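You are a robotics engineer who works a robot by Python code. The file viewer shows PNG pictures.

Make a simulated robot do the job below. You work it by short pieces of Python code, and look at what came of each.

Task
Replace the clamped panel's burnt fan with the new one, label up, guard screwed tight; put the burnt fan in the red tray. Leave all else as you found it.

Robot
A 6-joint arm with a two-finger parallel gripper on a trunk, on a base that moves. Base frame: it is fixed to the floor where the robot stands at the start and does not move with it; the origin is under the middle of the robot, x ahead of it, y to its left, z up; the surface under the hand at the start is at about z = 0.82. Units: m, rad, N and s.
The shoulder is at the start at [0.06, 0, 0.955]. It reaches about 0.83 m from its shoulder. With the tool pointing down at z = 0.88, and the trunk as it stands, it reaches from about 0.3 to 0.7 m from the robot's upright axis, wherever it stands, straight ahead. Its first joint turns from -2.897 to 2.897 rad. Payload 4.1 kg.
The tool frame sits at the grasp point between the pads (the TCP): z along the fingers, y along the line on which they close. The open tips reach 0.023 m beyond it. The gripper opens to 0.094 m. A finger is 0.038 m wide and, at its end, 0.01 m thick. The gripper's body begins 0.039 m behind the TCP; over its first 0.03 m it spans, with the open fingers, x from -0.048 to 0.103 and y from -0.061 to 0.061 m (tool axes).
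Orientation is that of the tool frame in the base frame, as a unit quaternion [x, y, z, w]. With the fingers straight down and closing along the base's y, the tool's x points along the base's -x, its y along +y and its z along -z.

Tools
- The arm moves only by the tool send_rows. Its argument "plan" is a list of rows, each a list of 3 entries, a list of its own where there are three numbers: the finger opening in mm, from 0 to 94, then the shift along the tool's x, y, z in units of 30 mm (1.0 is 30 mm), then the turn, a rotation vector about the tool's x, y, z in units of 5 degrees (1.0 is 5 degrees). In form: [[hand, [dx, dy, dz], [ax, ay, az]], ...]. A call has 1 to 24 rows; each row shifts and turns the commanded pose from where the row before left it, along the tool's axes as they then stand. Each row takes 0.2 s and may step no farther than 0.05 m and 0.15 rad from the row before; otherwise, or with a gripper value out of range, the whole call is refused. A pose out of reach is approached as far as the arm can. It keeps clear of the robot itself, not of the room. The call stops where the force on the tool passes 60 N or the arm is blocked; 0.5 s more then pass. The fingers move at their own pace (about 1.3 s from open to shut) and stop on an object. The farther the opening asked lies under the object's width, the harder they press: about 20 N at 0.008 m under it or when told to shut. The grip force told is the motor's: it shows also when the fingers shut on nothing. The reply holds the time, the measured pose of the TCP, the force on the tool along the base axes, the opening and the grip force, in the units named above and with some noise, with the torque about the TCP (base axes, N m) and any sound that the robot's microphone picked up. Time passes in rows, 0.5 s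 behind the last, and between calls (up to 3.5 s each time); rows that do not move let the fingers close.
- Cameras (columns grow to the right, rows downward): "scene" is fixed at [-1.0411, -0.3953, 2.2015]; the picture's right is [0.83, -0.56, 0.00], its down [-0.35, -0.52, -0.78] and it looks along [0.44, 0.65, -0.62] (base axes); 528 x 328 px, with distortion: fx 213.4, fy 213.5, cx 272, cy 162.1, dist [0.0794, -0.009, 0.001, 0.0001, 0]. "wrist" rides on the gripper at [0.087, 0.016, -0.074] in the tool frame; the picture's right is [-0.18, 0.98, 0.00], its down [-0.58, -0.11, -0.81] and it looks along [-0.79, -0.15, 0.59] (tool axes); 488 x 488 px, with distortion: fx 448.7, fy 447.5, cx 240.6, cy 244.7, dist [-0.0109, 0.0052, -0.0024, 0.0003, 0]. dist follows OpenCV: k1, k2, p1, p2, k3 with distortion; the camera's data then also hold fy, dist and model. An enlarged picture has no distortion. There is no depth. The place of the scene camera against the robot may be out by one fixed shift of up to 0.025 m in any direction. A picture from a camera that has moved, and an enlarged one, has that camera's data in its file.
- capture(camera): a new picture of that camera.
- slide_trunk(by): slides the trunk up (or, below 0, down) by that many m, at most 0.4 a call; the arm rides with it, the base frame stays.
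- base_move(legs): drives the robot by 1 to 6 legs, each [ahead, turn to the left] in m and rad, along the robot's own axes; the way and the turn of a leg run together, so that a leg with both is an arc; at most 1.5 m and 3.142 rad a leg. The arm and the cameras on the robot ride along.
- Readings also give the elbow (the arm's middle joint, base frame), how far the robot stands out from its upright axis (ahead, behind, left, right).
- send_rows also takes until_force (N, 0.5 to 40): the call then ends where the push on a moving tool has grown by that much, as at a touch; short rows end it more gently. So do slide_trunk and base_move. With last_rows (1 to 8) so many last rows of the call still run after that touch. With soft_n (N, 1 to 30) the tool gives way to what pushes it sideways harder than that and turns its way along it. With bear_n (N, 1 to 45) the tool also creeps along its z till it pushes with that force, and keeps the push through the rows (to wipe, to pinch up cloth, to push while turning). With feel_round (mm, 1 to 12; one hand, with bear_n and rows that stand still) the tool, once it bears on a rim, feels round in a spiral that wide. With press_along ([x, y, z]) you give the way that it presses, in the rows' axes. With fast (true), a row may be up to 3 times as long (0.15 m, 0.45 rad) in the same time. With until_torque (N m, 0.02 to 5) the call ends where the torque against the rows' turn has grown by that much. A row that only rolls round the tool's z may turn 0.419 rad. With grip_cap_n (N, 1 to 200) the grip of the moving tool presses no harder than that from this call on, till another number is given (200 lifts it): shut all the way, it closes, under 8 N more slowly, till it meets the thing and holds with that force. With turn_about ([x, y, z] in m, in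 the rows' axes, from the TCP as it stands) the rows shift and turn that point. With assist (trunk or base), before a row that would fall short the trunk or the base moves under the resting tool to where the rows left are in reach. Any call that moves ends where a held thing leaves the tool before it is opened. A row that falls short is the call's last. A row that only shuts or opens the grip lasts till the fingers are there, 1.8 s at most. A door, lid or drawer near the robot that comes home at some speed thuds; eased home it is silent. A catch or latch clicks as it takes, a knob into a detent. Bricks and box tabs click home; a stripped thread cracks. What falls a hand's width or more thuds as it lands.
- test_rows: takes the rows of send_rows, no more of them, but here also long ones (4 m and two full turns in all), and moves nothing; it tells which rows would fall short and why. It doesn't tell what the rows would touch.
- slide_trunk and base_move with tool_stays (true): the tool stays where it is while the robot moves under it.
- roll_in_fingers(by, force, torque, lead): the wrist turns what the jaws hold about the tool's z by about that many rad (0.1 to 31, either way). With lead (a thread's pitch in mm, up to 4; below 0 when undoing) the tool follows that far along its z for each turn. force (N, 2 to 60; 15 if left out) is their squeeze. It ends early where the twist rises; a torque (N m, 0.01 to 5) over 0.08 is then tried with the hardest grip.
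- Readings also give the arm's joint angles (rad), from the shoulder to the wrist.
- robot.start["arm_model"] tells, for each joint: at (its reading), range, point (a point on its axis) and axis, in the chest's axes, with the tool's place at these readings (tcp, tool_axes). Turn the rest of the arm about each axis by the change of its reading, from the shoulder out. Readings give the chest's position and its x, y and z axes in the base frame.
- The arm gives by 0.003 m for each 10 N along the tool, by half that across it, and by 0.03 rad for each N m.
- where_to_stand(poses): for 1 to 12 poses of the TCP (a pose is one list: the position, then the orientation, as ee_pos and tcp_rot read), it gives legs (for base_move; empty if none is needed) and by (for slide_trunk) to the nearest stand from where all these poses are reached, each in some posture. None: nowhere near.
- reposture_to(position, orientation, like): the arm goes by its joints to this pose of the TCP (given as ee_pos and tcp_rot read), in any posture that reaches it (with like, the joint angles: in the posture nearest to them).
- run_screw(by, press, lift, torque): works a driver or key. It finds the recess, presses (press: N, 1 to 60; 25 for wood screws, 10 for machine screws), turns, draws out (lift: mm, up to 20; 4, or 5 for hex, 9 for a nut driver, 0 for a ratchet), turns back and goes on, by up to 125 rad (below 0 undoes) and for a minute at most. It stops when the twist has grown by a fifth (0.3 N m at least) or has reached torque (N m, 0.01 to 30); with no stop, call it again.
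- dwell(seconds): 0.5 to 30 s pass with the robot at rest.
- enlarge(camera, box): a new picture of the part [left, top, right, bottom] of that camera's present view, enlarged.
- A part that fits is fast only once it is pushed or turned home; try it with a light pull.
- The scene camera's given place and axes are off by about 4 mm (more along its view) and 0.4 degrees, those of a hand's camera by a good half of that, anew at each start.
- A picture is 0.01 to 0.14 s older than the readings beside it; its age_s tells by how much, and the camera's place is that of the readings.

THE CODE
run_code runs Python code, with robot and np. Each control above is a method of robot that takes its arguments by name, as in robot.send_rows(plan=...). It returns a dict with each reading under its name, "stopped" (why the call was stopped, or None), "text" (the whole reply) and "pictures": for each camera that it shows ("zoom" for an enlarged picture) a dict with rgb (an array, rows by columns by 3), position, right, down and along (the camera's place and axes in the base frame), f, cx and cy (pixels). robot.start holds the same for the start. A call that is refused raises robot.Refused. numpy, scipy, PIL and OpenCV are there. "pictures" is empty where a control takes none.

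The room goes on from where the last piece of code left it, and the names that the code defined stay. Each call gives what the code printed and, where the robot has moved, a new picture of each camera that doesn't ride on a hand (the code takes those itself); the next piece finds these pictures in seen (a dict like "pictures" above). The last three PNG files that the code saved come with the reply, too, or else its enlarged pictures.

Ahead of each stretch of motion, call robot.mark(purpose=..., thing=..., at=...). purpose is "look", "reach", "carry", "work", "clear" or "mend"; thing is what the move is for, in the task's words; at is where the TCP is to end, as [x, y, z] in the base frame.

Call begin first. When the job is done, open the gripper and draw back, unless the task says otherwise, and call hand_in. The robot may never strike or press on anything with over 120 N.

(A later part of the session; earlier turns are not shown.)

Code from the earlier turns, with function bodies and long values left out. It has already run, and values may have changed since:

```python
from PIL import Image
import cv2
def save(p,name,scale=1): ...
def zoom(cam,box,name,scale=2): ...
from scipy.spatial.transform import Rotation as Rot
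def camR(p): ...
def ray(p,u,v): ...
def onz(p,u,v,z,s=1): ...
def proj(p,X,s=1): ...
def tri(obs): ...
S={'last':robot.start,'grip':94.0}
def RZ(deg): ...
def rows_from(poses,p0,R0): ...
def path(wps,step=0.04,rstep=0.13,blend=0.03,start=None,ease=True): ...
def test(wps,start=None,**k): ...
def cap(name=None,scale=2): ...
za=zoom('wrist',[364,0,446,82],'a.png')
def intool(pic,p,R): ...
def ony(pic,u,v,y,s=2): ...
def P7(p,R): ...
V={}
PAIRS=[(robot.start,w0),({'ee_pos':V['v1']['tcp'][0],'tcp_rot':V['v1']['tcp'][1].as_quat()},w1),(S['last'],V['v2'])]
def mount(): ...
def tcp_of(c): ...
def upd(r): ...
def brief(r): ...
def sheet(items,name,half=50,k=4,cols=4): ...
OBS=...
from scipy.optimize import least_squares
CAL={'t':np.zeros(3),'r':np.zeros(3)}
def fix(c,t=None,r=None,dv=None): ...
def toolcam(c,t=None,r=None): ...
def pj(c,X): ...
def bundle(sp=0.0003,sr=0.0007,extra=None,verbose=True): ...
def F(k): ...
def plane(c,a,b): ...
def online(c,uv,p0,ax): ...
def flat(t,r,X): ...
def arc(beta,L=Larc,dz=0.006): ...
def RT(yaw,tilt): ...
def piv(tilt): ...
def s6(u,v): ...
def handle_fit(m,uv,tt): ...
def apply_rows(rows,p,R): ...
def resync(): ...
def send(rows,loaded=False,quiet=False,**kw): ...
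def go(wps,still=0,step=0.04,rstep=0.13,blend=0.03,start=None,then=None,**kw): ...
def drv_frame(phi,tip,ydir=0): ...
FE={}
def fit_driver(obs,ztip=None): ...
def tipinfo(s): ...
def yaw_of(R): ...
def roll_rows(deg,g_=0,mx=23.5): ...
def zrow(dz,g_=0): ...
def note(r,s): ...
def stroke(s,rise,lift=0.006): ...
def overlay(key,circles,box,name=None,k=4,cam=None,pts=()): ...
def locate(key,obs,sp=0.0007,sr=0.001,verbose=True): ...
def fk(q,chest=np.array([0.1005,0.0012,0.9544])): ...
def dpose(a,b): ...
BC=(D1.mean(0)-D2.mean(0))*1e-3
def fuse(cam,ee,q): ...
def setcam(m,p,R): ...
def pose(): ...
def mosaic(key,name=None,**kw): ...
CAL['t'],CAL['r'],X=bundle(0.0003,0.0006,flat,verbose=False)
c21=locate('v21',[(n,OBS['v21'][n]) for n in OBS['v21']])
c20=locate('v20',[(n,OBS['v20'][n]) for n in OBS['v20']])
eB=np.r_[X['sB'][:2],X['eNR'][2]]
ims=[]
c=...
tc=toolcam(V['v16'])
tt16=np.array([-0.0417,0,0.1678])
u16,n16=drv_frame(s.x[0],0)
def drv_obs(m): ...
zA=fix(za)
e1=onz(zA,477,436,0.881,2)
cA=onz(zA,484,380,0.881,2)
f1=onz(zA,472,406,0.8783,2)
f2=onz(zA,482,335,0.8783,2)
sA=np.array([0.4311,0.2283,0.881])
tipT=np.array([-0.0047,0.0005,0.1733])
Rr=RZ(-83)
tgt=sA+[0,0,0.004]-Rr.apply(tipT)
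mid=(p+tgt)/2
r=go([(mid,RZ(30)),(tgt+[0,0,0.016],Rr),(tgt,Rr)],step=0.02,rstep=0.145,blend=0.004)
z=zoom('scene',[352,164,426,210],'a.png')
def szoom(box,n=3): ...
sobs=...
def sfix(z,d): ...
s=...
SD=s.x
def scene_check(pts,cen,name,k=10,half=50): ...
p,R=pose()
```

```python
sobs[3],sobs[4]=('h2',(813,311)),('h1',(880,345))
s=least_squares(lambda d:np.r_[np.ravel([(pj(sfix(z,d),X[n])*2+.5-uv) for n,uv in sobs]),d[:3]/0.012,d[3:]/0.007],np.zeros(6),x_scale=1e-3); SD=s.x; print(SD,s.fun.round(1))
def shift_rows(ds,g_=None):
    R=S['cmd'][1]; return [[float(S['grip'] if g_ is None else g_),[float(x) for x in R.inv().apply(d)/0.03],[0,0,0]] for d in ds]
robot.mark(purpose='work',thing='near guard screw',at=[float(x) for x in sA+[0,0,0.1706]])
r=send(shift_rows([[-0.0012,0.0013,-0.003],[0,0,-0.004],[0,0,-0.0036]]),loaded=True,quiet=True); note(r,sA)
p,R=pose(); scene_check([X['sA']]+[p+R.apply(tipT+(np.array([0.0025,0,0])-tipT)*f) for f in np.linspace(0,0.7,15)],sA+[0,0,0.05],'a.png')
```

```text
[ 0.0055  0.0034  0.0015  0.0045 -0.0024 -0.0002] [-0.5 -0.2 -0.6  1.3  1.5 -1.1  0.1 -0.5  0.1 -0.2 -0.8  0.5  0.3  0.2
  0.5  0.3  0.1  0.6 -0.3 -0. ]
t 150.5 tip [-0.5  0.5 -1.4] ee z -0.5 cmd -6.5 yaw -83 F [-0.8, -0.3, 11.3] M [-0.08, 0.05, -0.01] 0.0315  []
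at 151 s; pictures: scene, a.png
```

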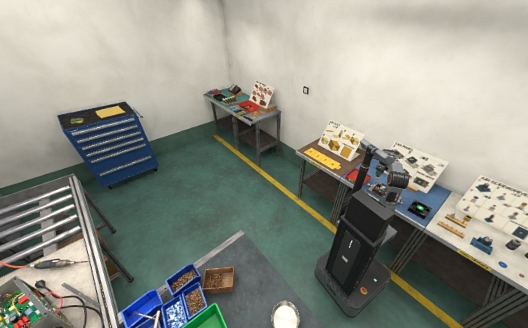

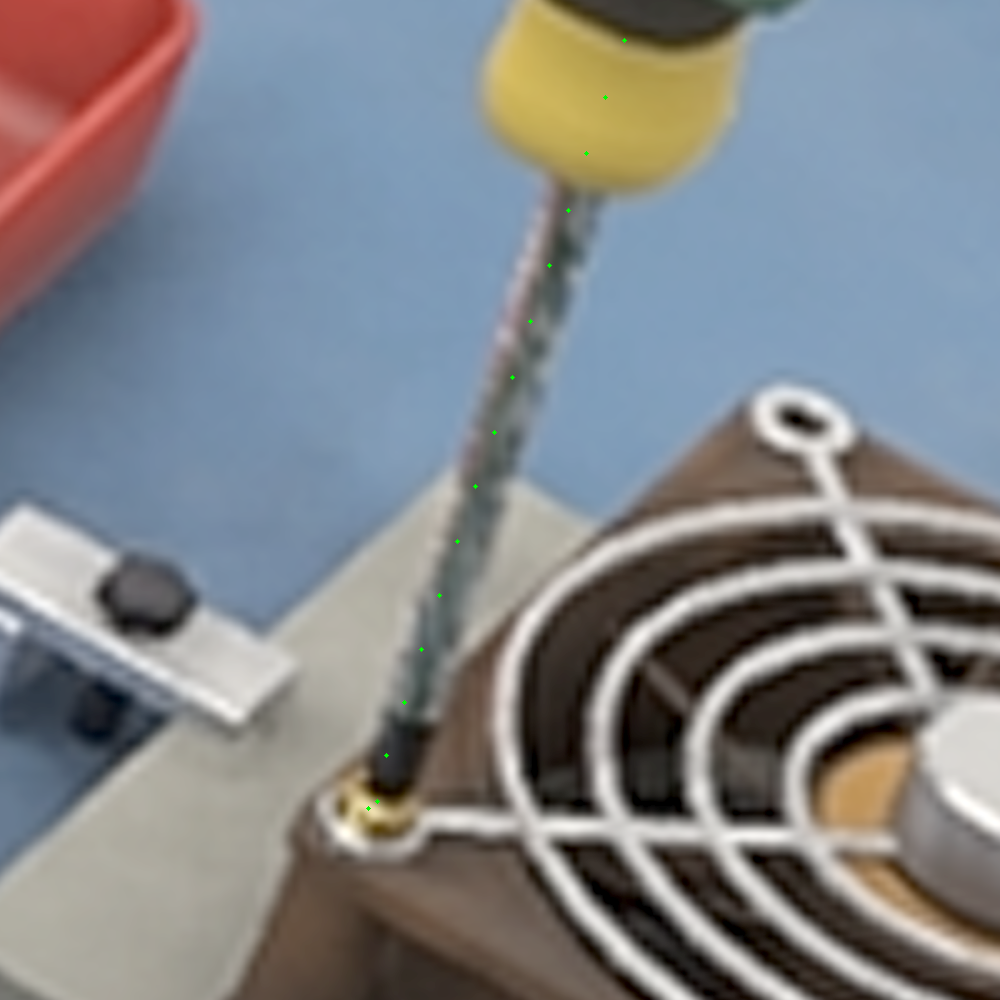

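```python
rows=[[0,[-0.003/0.03,0,0],[0,0,0]],[0,[-0.0035/0.03,0,0],[0,0,0]]]
r=send(rows,loaded=True,quiet=True); tipT=np.array([0,0.0004,0.1733]); note(r,sA)
m=mosaic('v22'); print(drv_obs(m))
c0=S['cmd']
r=robot.send_rows(plan=[[0,[0.0005/0.03,0,0],[0,0,-0.6]]]*3+[[0,[0,0,0],[0,0,-0.6]]]*9,until_torque=0.1); upd(r); note(r,sA)
dy=yaw_of(pose()[1])-yaw_of(c0[1]) if r['stopped'] else 36
S['cmd']=(c0[0]+c0[1].apply([0.0015*min(1,dy/9),0,0]),c0[1]*Rot.from_euler('z',-dy,degrees=True))
```

```text
t 151.3 tip [-0.4  1.5 -1.1] ee z -0.5 cmd -6.5 yaw -83 F [-1.7, 2.1, 11.8] M [0.29, 0.17, 0.0] 0.0316  []
(136, 272, 854)
t 154.0 tip [-1.2  1.  -0.7] ee z -0.5 cmd -6.5 yaw -47 F [-1.2, -0.6, 11.8] M [-0.05, 0.18, 0.0] 0.0315  []
at 154 s; pictures: scene, 418_zoom.png, 419_zoom.png, 420_zoom.png
```

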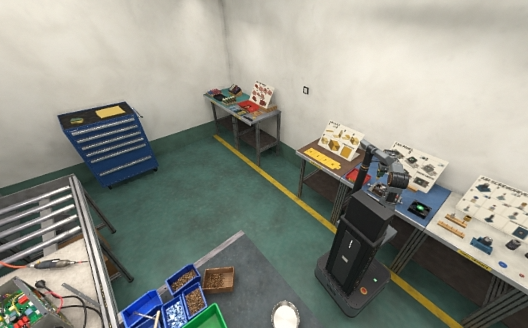

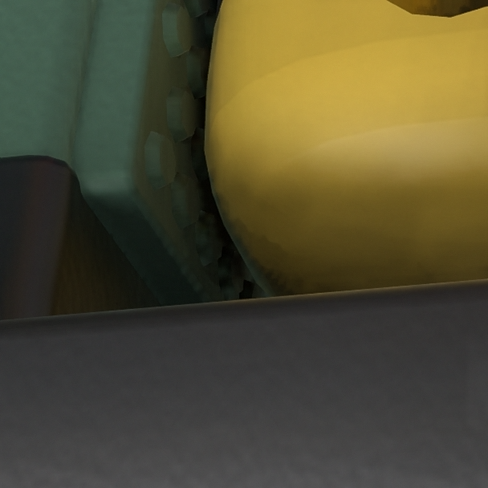

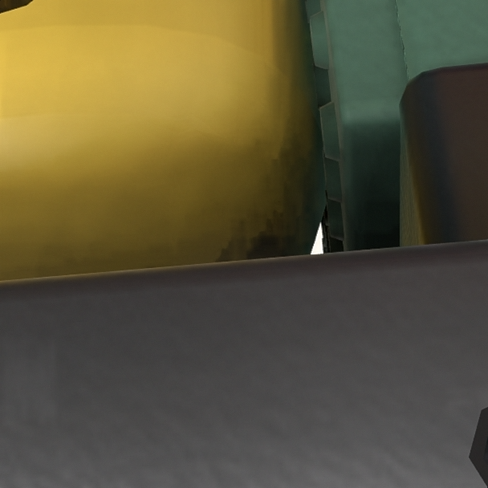

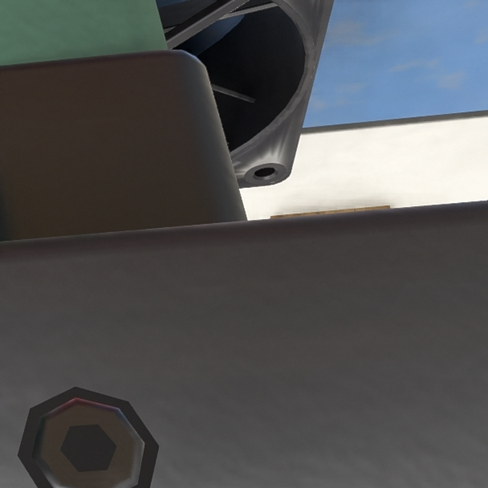

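```python
def twist(deg,s,per=4.0,dxyz=(0,0,0),**kw):
    c0=S['cmd']; n=int(np.ceil(abs(deg)/per)); y_before=pose()[1]
    seq=[(c0[0]+np.array(dxyz)*min(1,(i+1)/2),c0[1]*Rot.from_euler('z',-deg*(i+1)/n,degrees=True),S['grip']) for i in range(n)]
    r=upd(robot.send_rows(plan=rows_from(seq,*c0),**kw))
    if r['stopped']:
        a=(c0[1].inv()*pose()[1]).as_rotvec()[2]; S['cmd']=(seq[-1][0],c0[1]*Rot.from_rotvec([0,0,a]))
    else: S['cmd']=seq[-1][:2]
    note(r,s); return r
r=twist(72,sA,dxyz=(-0.001,-0.0003,0),until_torque=0.1)
p,R=pose(); scene_check([X['sA']],sA+[0,0,0.02],'a.png',k=14,half=25)
```

```text
t 158.1 tip [-1.2 -0.8 -1.2] ee z -1.2 cmd -6.5 yaw 25 F [-0.6, -1.2, 11.9] M [-0.2, -0.06, -0.01] 0.0315  []
at 158 s; pictures: scene, a.png
```

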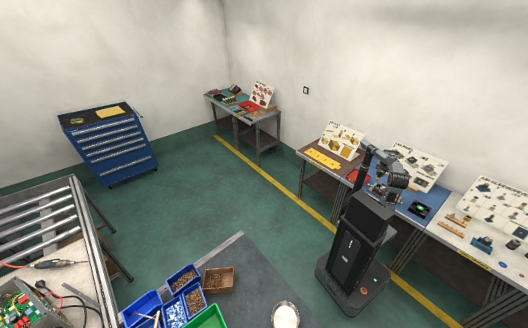

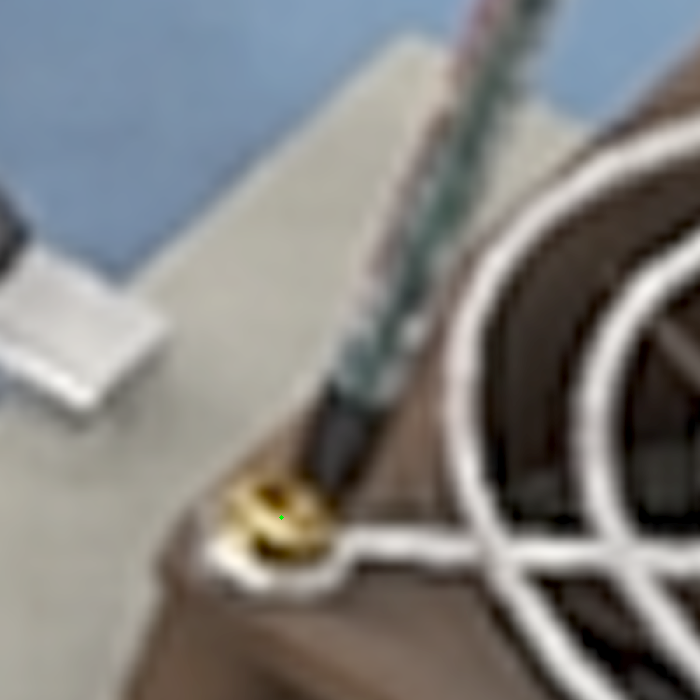

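```python
m=mosaic('v23','a.png'); print(drv_obs(m))
p,R=pose(); print(p,R.as_matrix()[:,2])
scene_check([X['sA']]+[p+R.apply([0,0,0.1733*(1-f)]) for f in np.linspace(0,0.7,15)],sA+[0,0,0.05],'b.png')
```

```text
(137, 271, 855)
[0.429  0.227  1.0531] [ 0.0064  0.0011 -1.    ]
at 158 s; pictures: a.png, b.png
```

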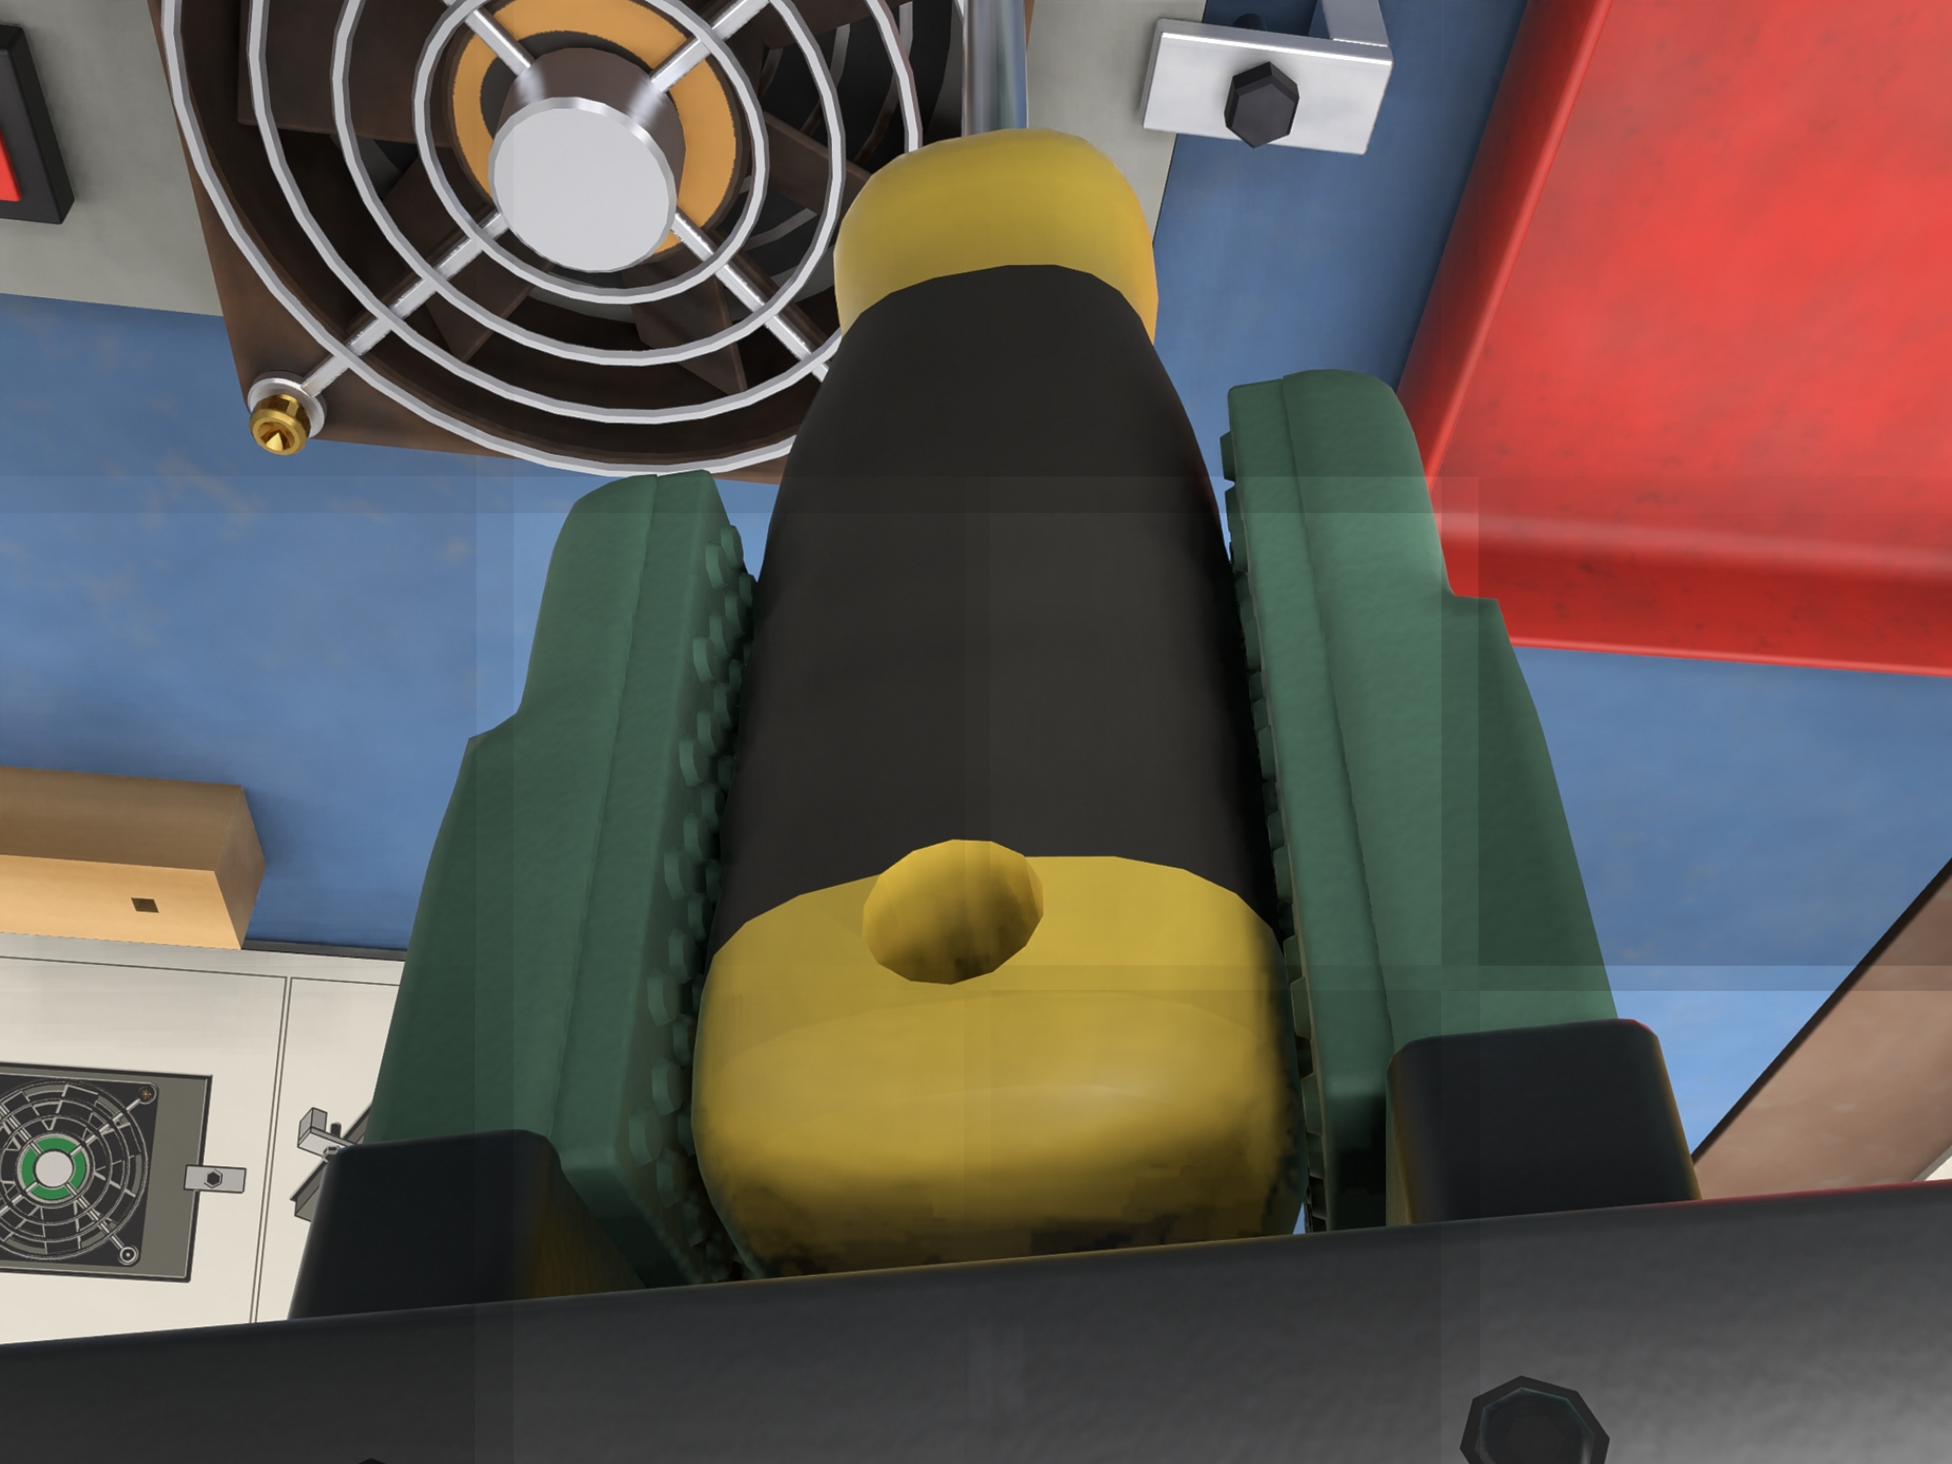

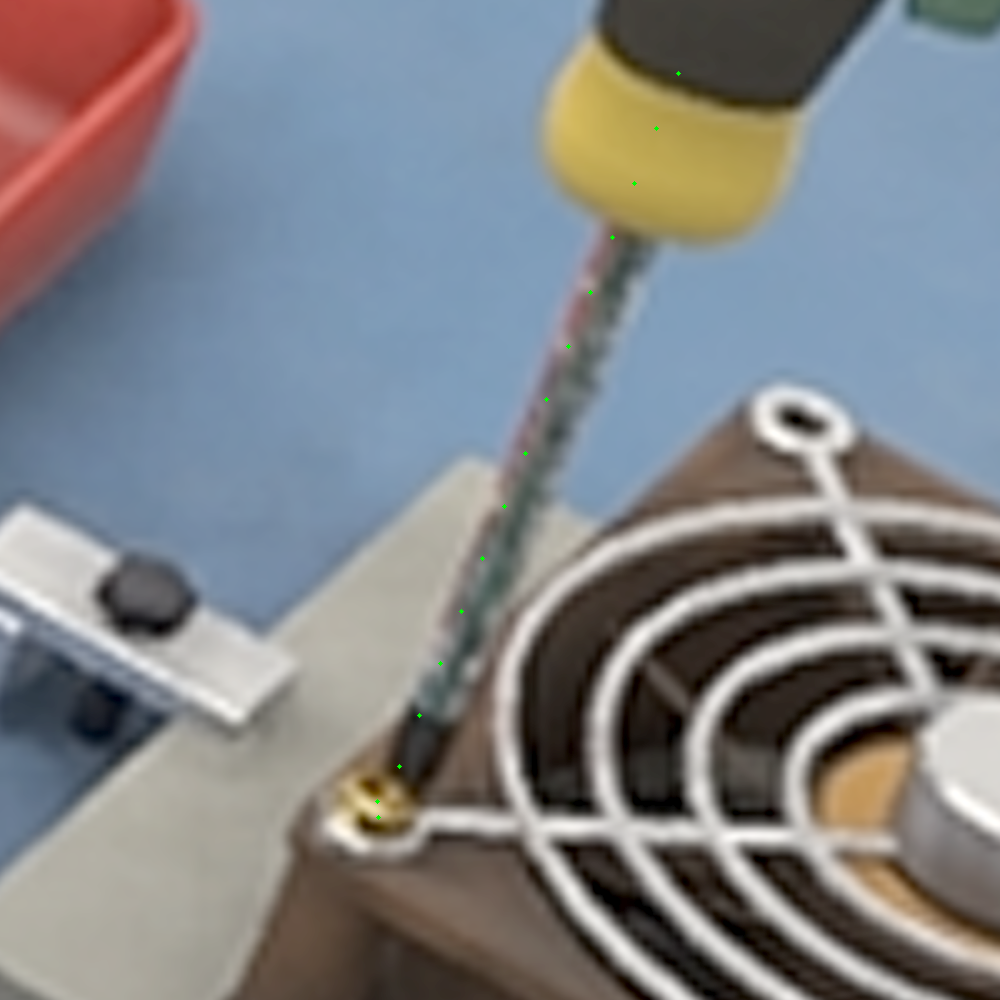

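```python
ob=[('knob',(582,188)),('h2',(145,905)),('b2',(215,871)),('b3',(242,948)),('r1',(21,201))]
c=locate('v23',ob,sp=0.003,sr=0.005)
a=fit_driver({'hole':(953.5,911.5),'bound':(980,269),'collar':(982,132)},0.1733)
for k in ('v17','v22','v23'): print(k,tcp_of(V[k])[0])
ims=[]
eB=np.r_[X['sB'][:2],X['eNR'][2]]; uv=pj(c,eB)
overlay('v23',[(eB-[0,0,0.0005],0.00605,(255,0,0)),(X['sB']+[0,0,0.0036],0.0036,(0,0,255))],(uv[0]-70,uv[1]-60,uv[0]+70,uv[1]+70),'a.png',cam=c,k=6)
print(pj(tc,[[0.001,0,0.105],[0.001,0.001,0.105]]))
Image.fromarray(np.vstack([cv2.resize(V[k]['rgb'][0:160,850:1150],None,fx=3,fy=2,interpolation=cv2.INTER_CUBIC) for k in ('v18','v21','v22','v23')])).save('b.png')
```

```text
v23 pose correction [ 0.26 -0.46  1.3   0.24  1.52 -0.91] res [ 0.1  0.2  1.  -0.3 -0.1 -0.7 -0.8  0.9 -0.3 -0.1]
phi 1.43 tip x,z [-0.0021  0.1732] e 0.0023 res [-0.1 -0.7  0.5  2.8 -0.4 -2.2 -0.5]
v17 [0.6251 0.1676 0.9933]
v22 [0.4304 0.2278 1.0532]
v23 [0.429  0.227  1.0531]
[[ 999.0515   51.9258]
 [1009.1214   50.0436]]
at 158 s; pictures: a.png, b.png
```

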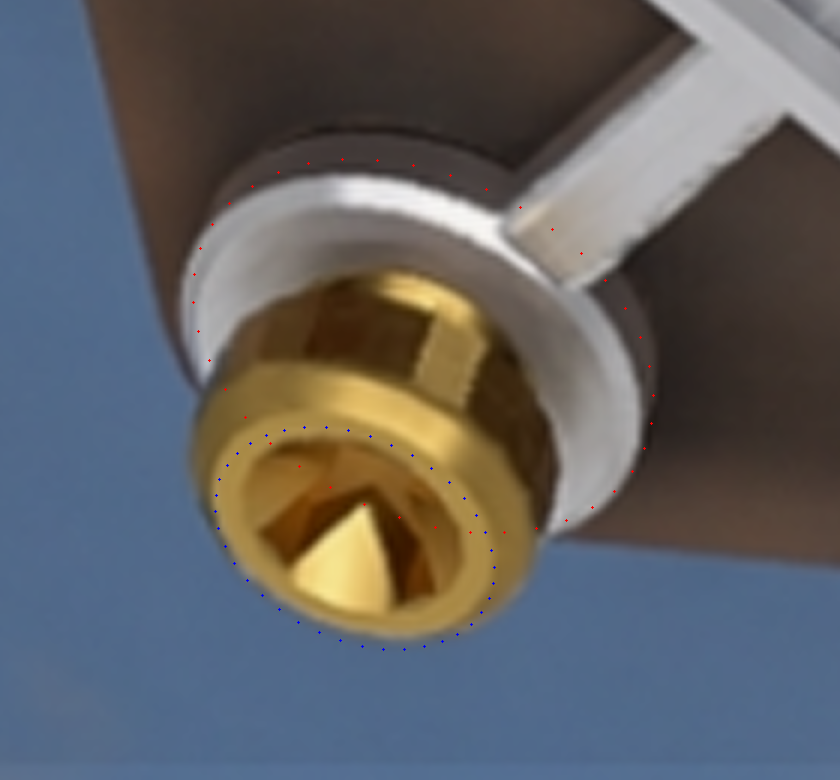

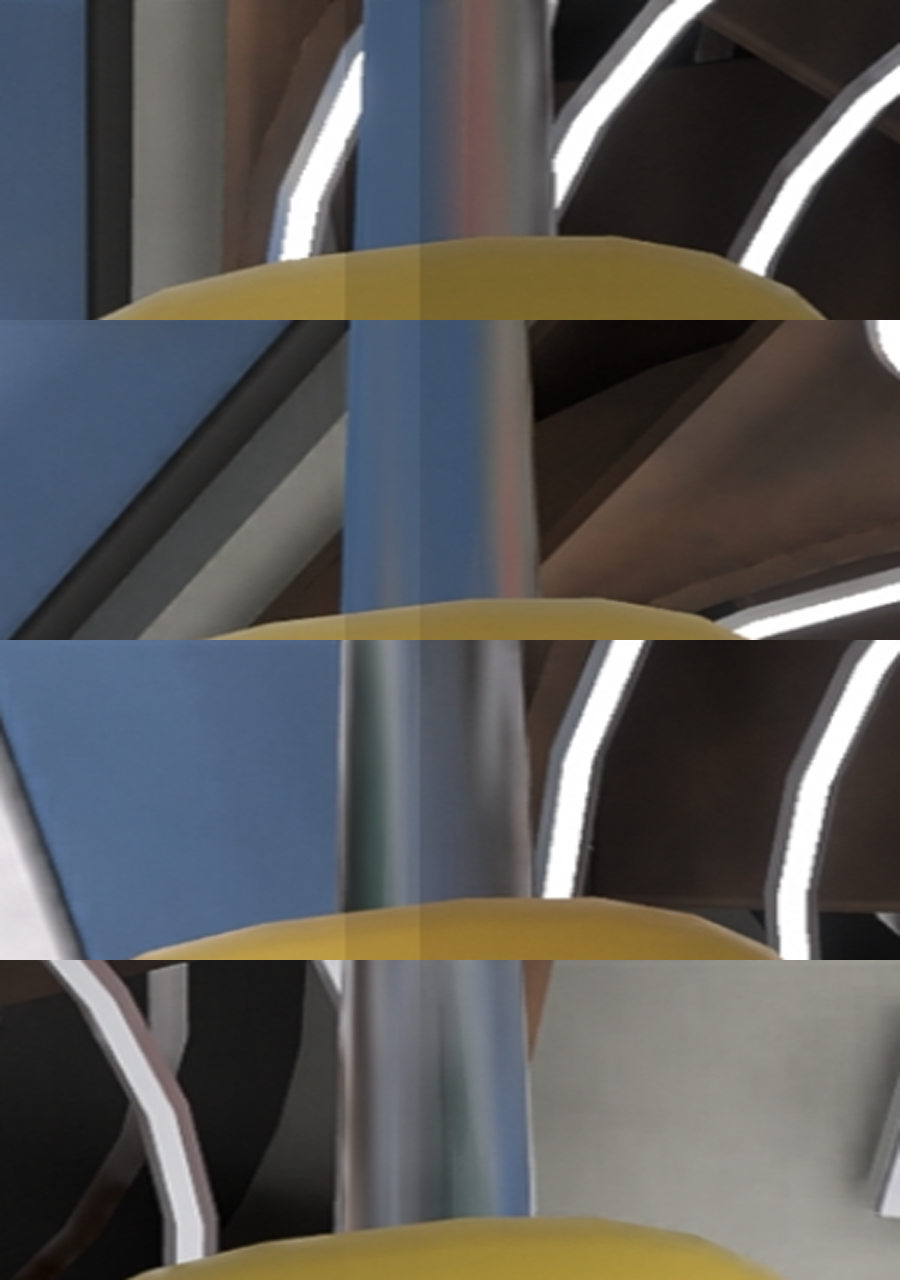

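```python
tipT=np.array([-0.0021,0.0,0.1733])
r=send(shift_rows([[-0.0003,0.0002,0.0045],[-0.001,0.0008,0]]),loaded=True,quiet=True); note(r,sA)
m=mosaic('v24','a.png',rows=3); print(drv_obs(m))
p,R=pose()
scene_check([X['sA']]+[p+R.apply(tipT+(np.array([0.0023,0,0])-tipT)*f) for f in np.linspace(0,0.7,15)],sA+[0,0,0.05],'b.png')
```

```text
t 158.7 tip [-1.3  0.8 -2.7] ee z -2.7 cmd -2.0 yaw 25 F [0.4, 0.1, -1.7] M [-0.01, -0.07, -0.02] 0.0315  []
(137, 271, 855)
at 159 s; pictures: scene, a.png, b.png
```

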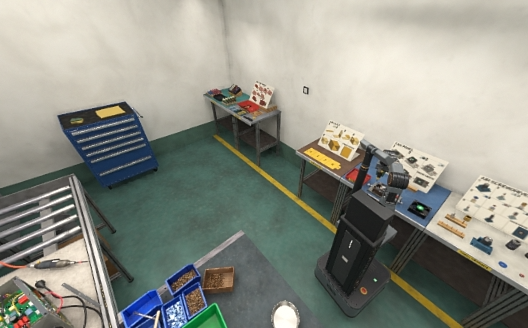

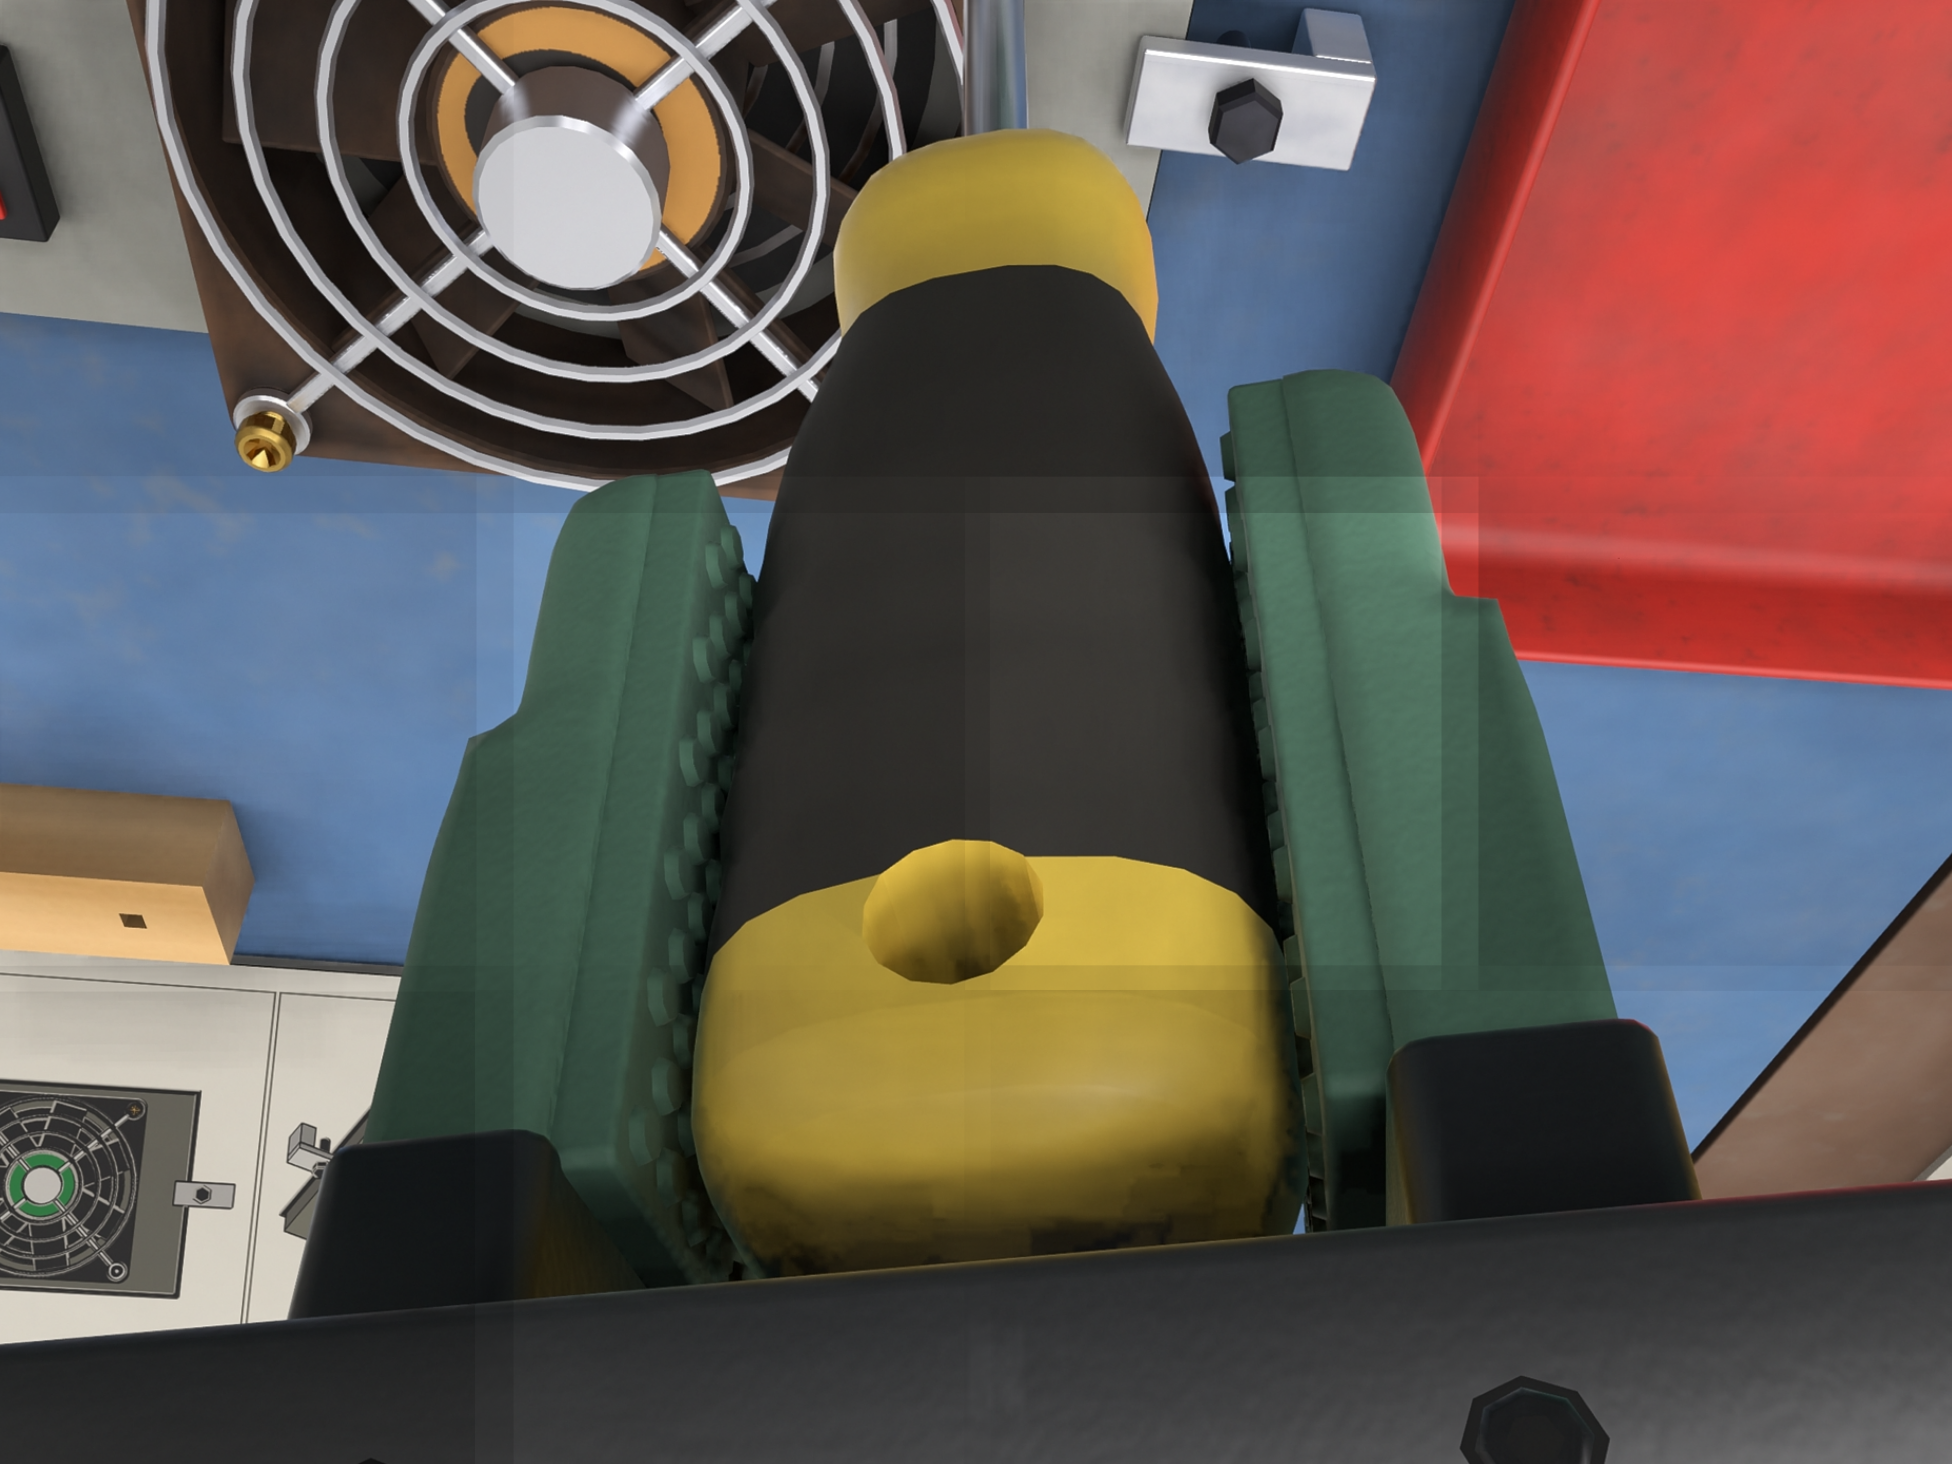

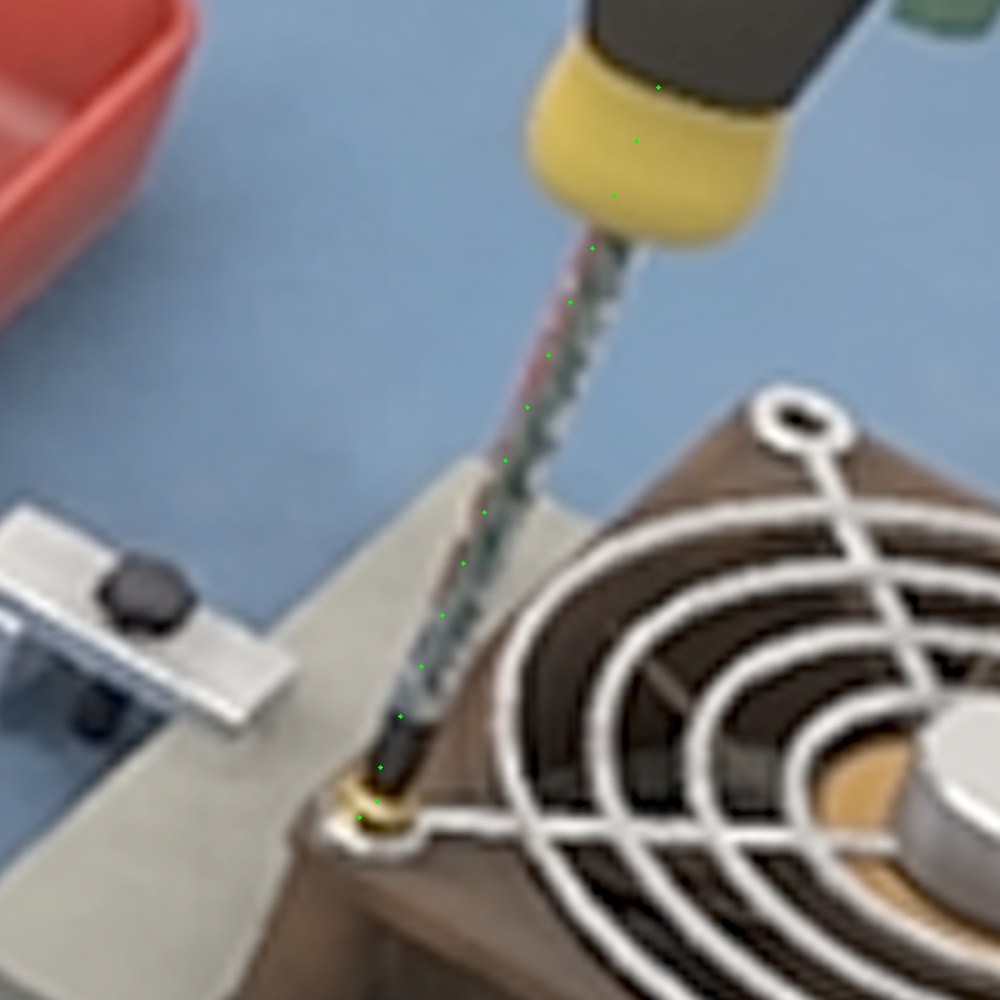

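```python
c=locate('v24',[('knob',(566.5,206.5)),('h2',(133,920.5)),('b2',(203,886.5)),('b3',(230,963.5)),('r1',(6,219.5))],sp=0.003,sr=0.005)
tipT=np.array([-0.0023,-0.0007,0.1733])
def twist(deg,s,per=4.0,dxyz=(0,0,0),rise=0,pre=(),**kw):
    c0=S['cmd']; n=int(np.ceil(abs(deg)/per)); t0=c0[0]+c0[1].apply(tipT); seq=[]
    for d in pre: t0=t0+np.array(d); seq.append((t0-c0[1].apply(tipT),c0[1],S['grip']))
    def at(f,k=1):
        R=c0[1]*Rot.from_euler('z',-deg*f,degrees=True); return t0+np.array(dxyz)*k+[0,0,rise*f]-R.apply(tipT),R
    seq+=[(*at((i+1)/n,min(1,(i+1)/2)),S['grip']) for i in range(n)]
    q0=S['last']['joint angles'][6]
    r=upd(robot.send_rows(plan=rows_from(seq,*c0),**kw))
    S['cmd']=at(np.degrees(q0-r['joint angles'][6])/deg) if r['stopped'] else seq[-1][:2]
    note(r,s); return r
r=twist(88,sA,pre=[(0,0,-0.0025),(0,0,-0.0025)],until_torque=0.1)
scene_check([X['sA']],sA+[0,0,0.02],'a.png',k=14,half=25)
```

```text
v24 pose correction [ 0.07 -0.2   1.41  2.36  1.26 -1.13] res [-0.   0.3  0.8 -0.1 -0.2 -0.6 -0.5  0.8 -0.1 -0.4]
t 163.8 tip [ 0.9 -0.2 -3.6] ee z -2.9 cmd -6.9 yaw 113 F [0.2, -1.2, 7.3] M [-0.14, 0.04, -0.02] 0.0315  []
at 164 s; pictures: scene, a.png
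```

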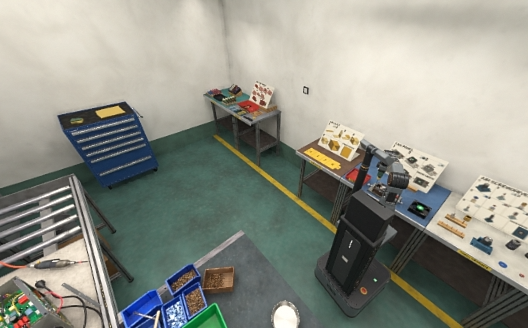

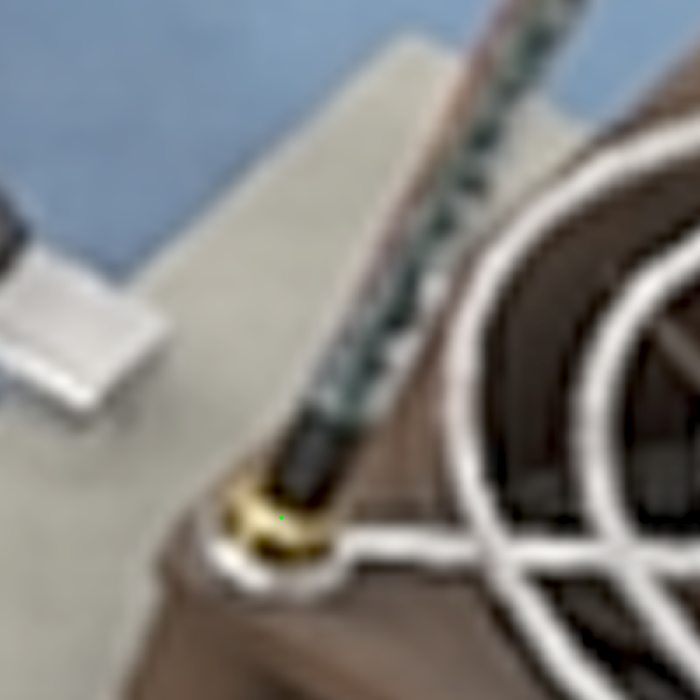

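```python
m=mosaic('v25','a.png',rows=3); print(drv_obs(m))
p,R=pose(); print(p,R.as_matrix()[:,2],S['cmd'][0],S['cmd'][1].as_matrix()[:,2])
scene_check([X['sA']]+[p+R.apply(tipT+(np.array([0.0023,0,0])-tipT)*f) for f in np.linspace(0,0.7,15)],sA+[0,0,0.05],'b.png')
```

```text
(138, 271, 856)
[0.4319 0.2251 1.0507] [ 0.0021  0.0032 -1.    ] [0.43   0.2278 1.0474] [ 0.0002 -0.0007 -1.    ]
at 164 s; pictures: a.png, b.png
```

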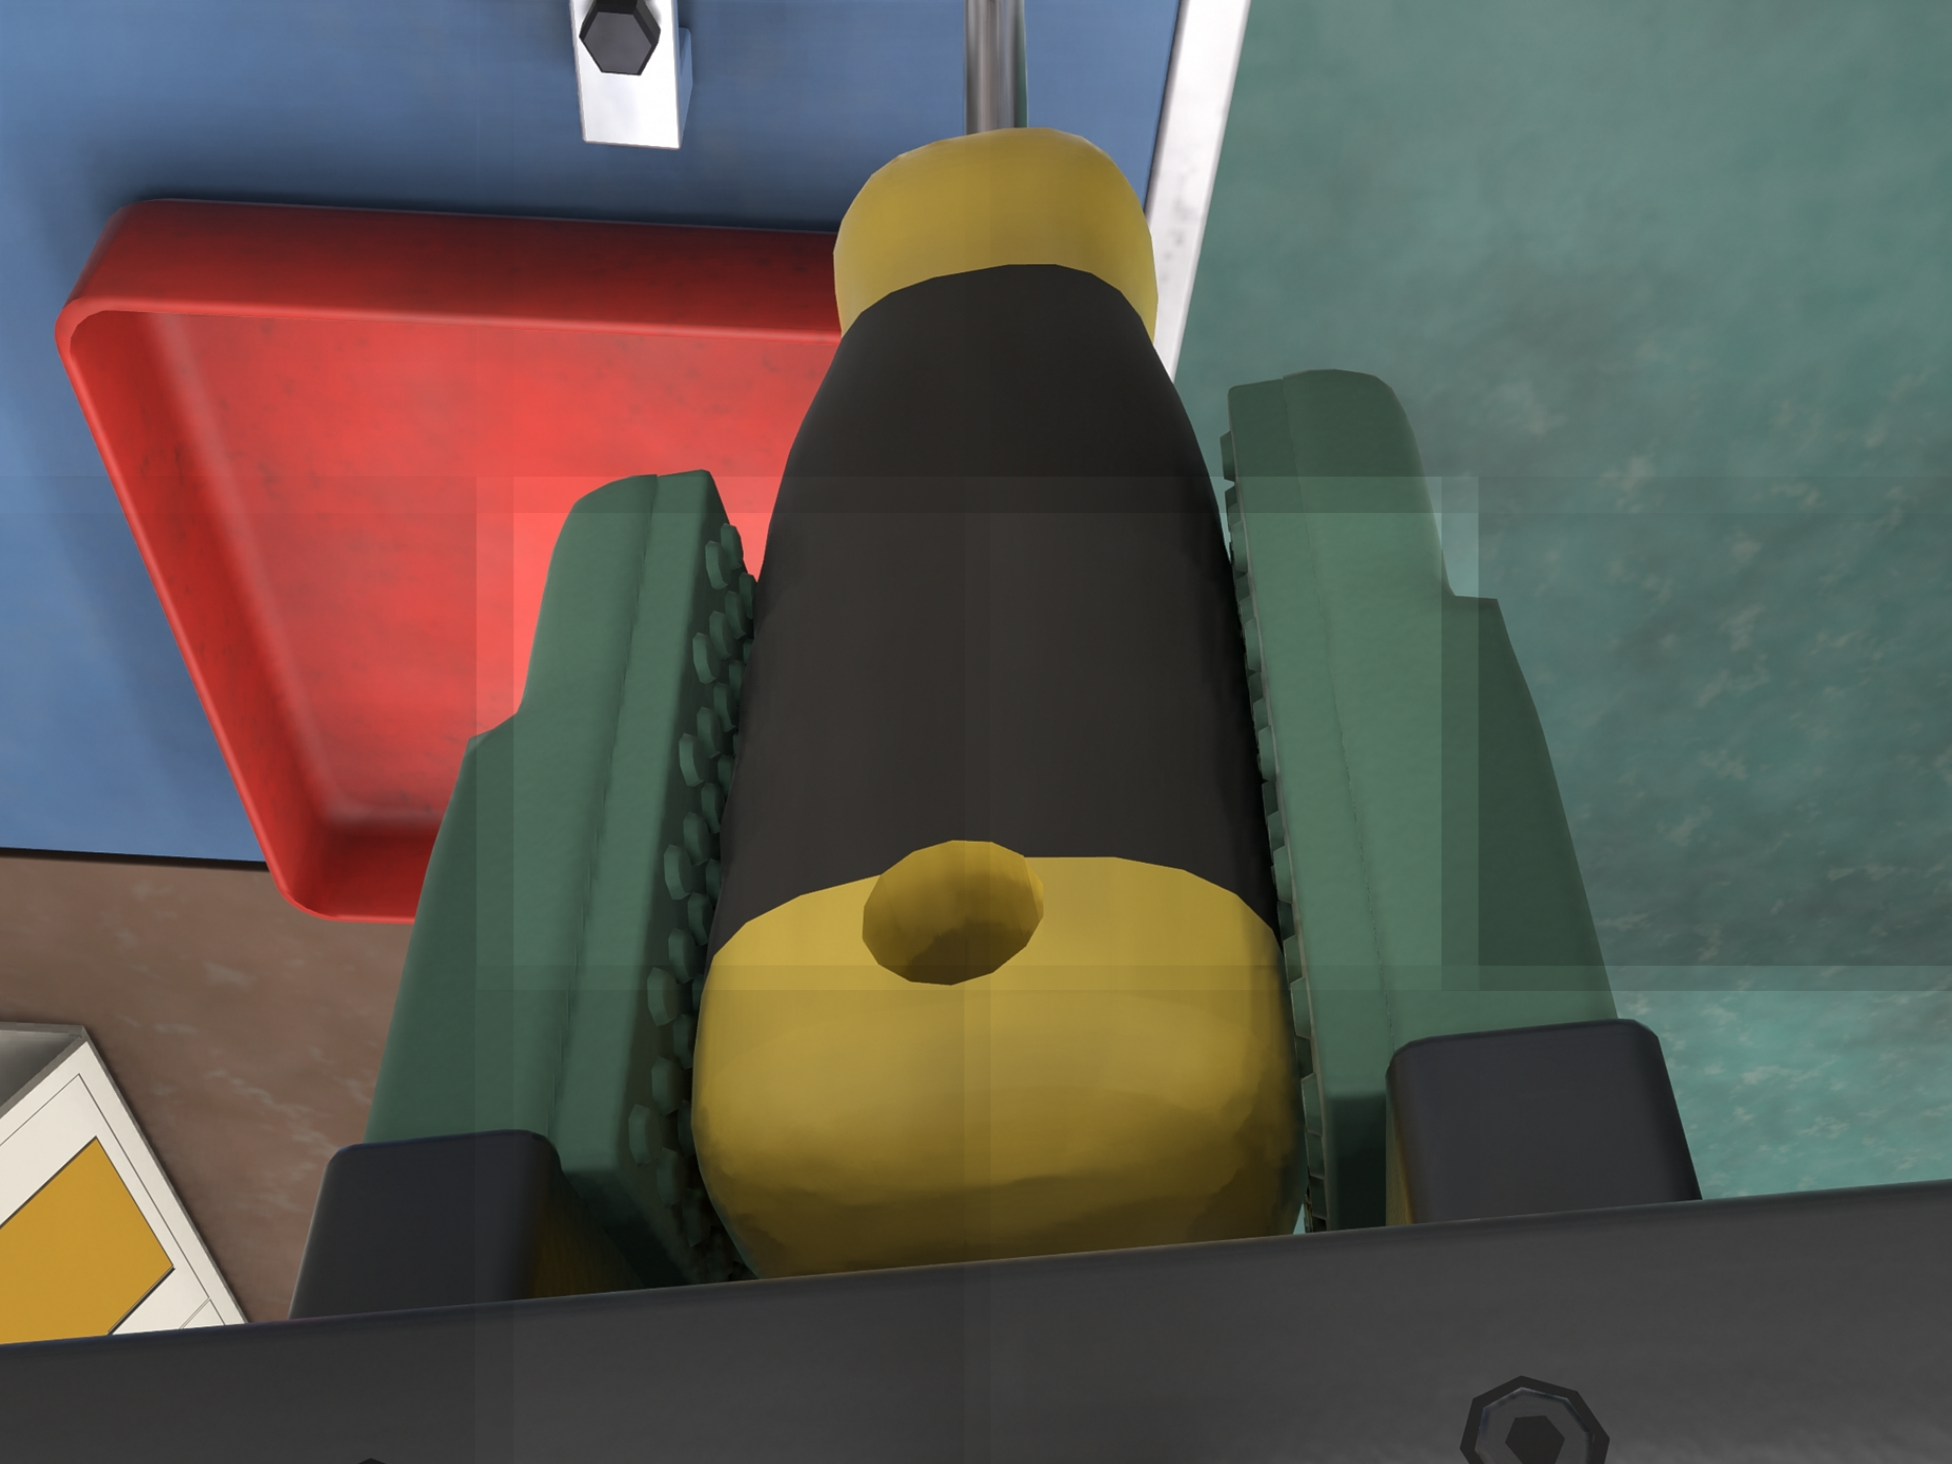

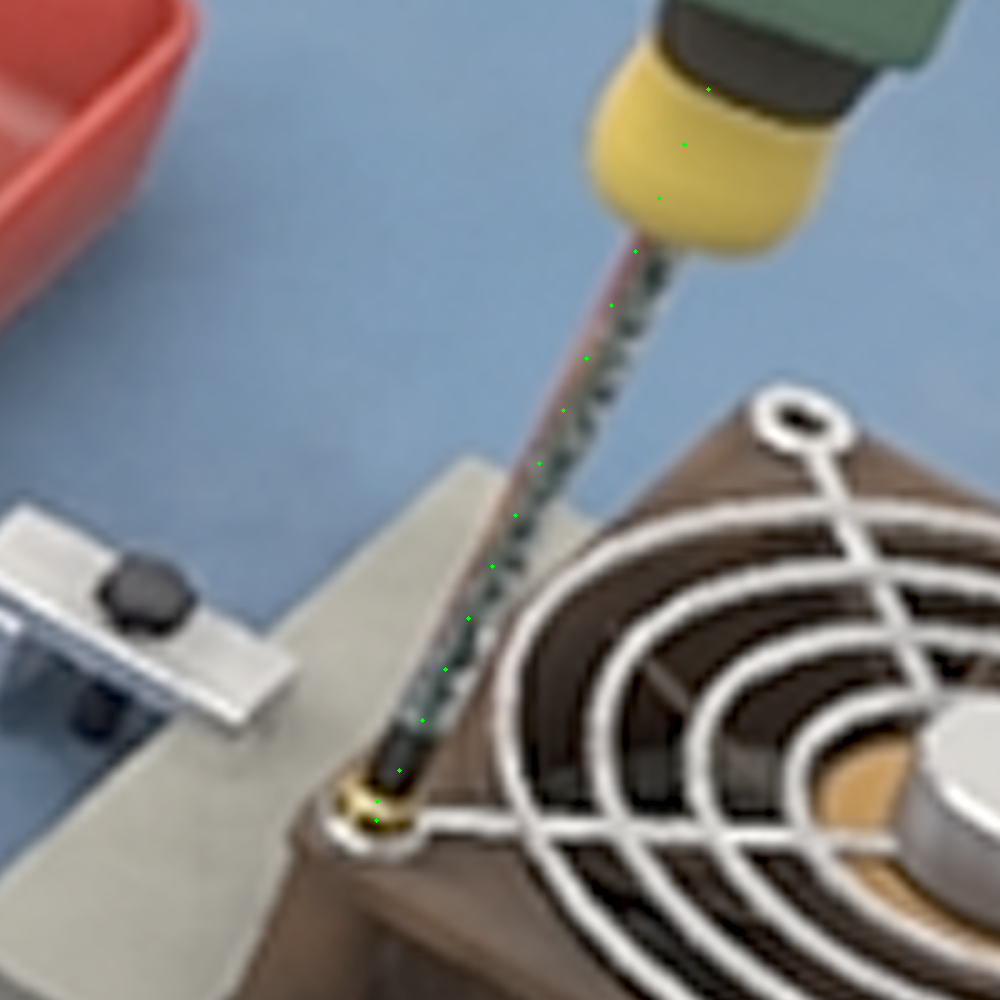

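```python
tipT=np.array([-0.0035,-0.0006,0.1733])
r=twist(87,sA,per=8,dxyz=(0,-0.0006,0),until_torque=0.1); print(r['joint angles'])
scene_check([X['sA']],sA+[0,0,0.02],'a.png',k=14,half=25)
```

```text
t 166.5 tip [-0.7  0.6 -3.8] ee z -3.7 cmd -7.0 yaw -160 F [0.1, -2.0, 6.7] M [-0.29, -0.01, -0.02] 0.0315  []
[-0.705, -0.047, 0.0, 1.847, -0.007, 1.346, -2.784]
at 166 s; pictures: scene, a.png
```

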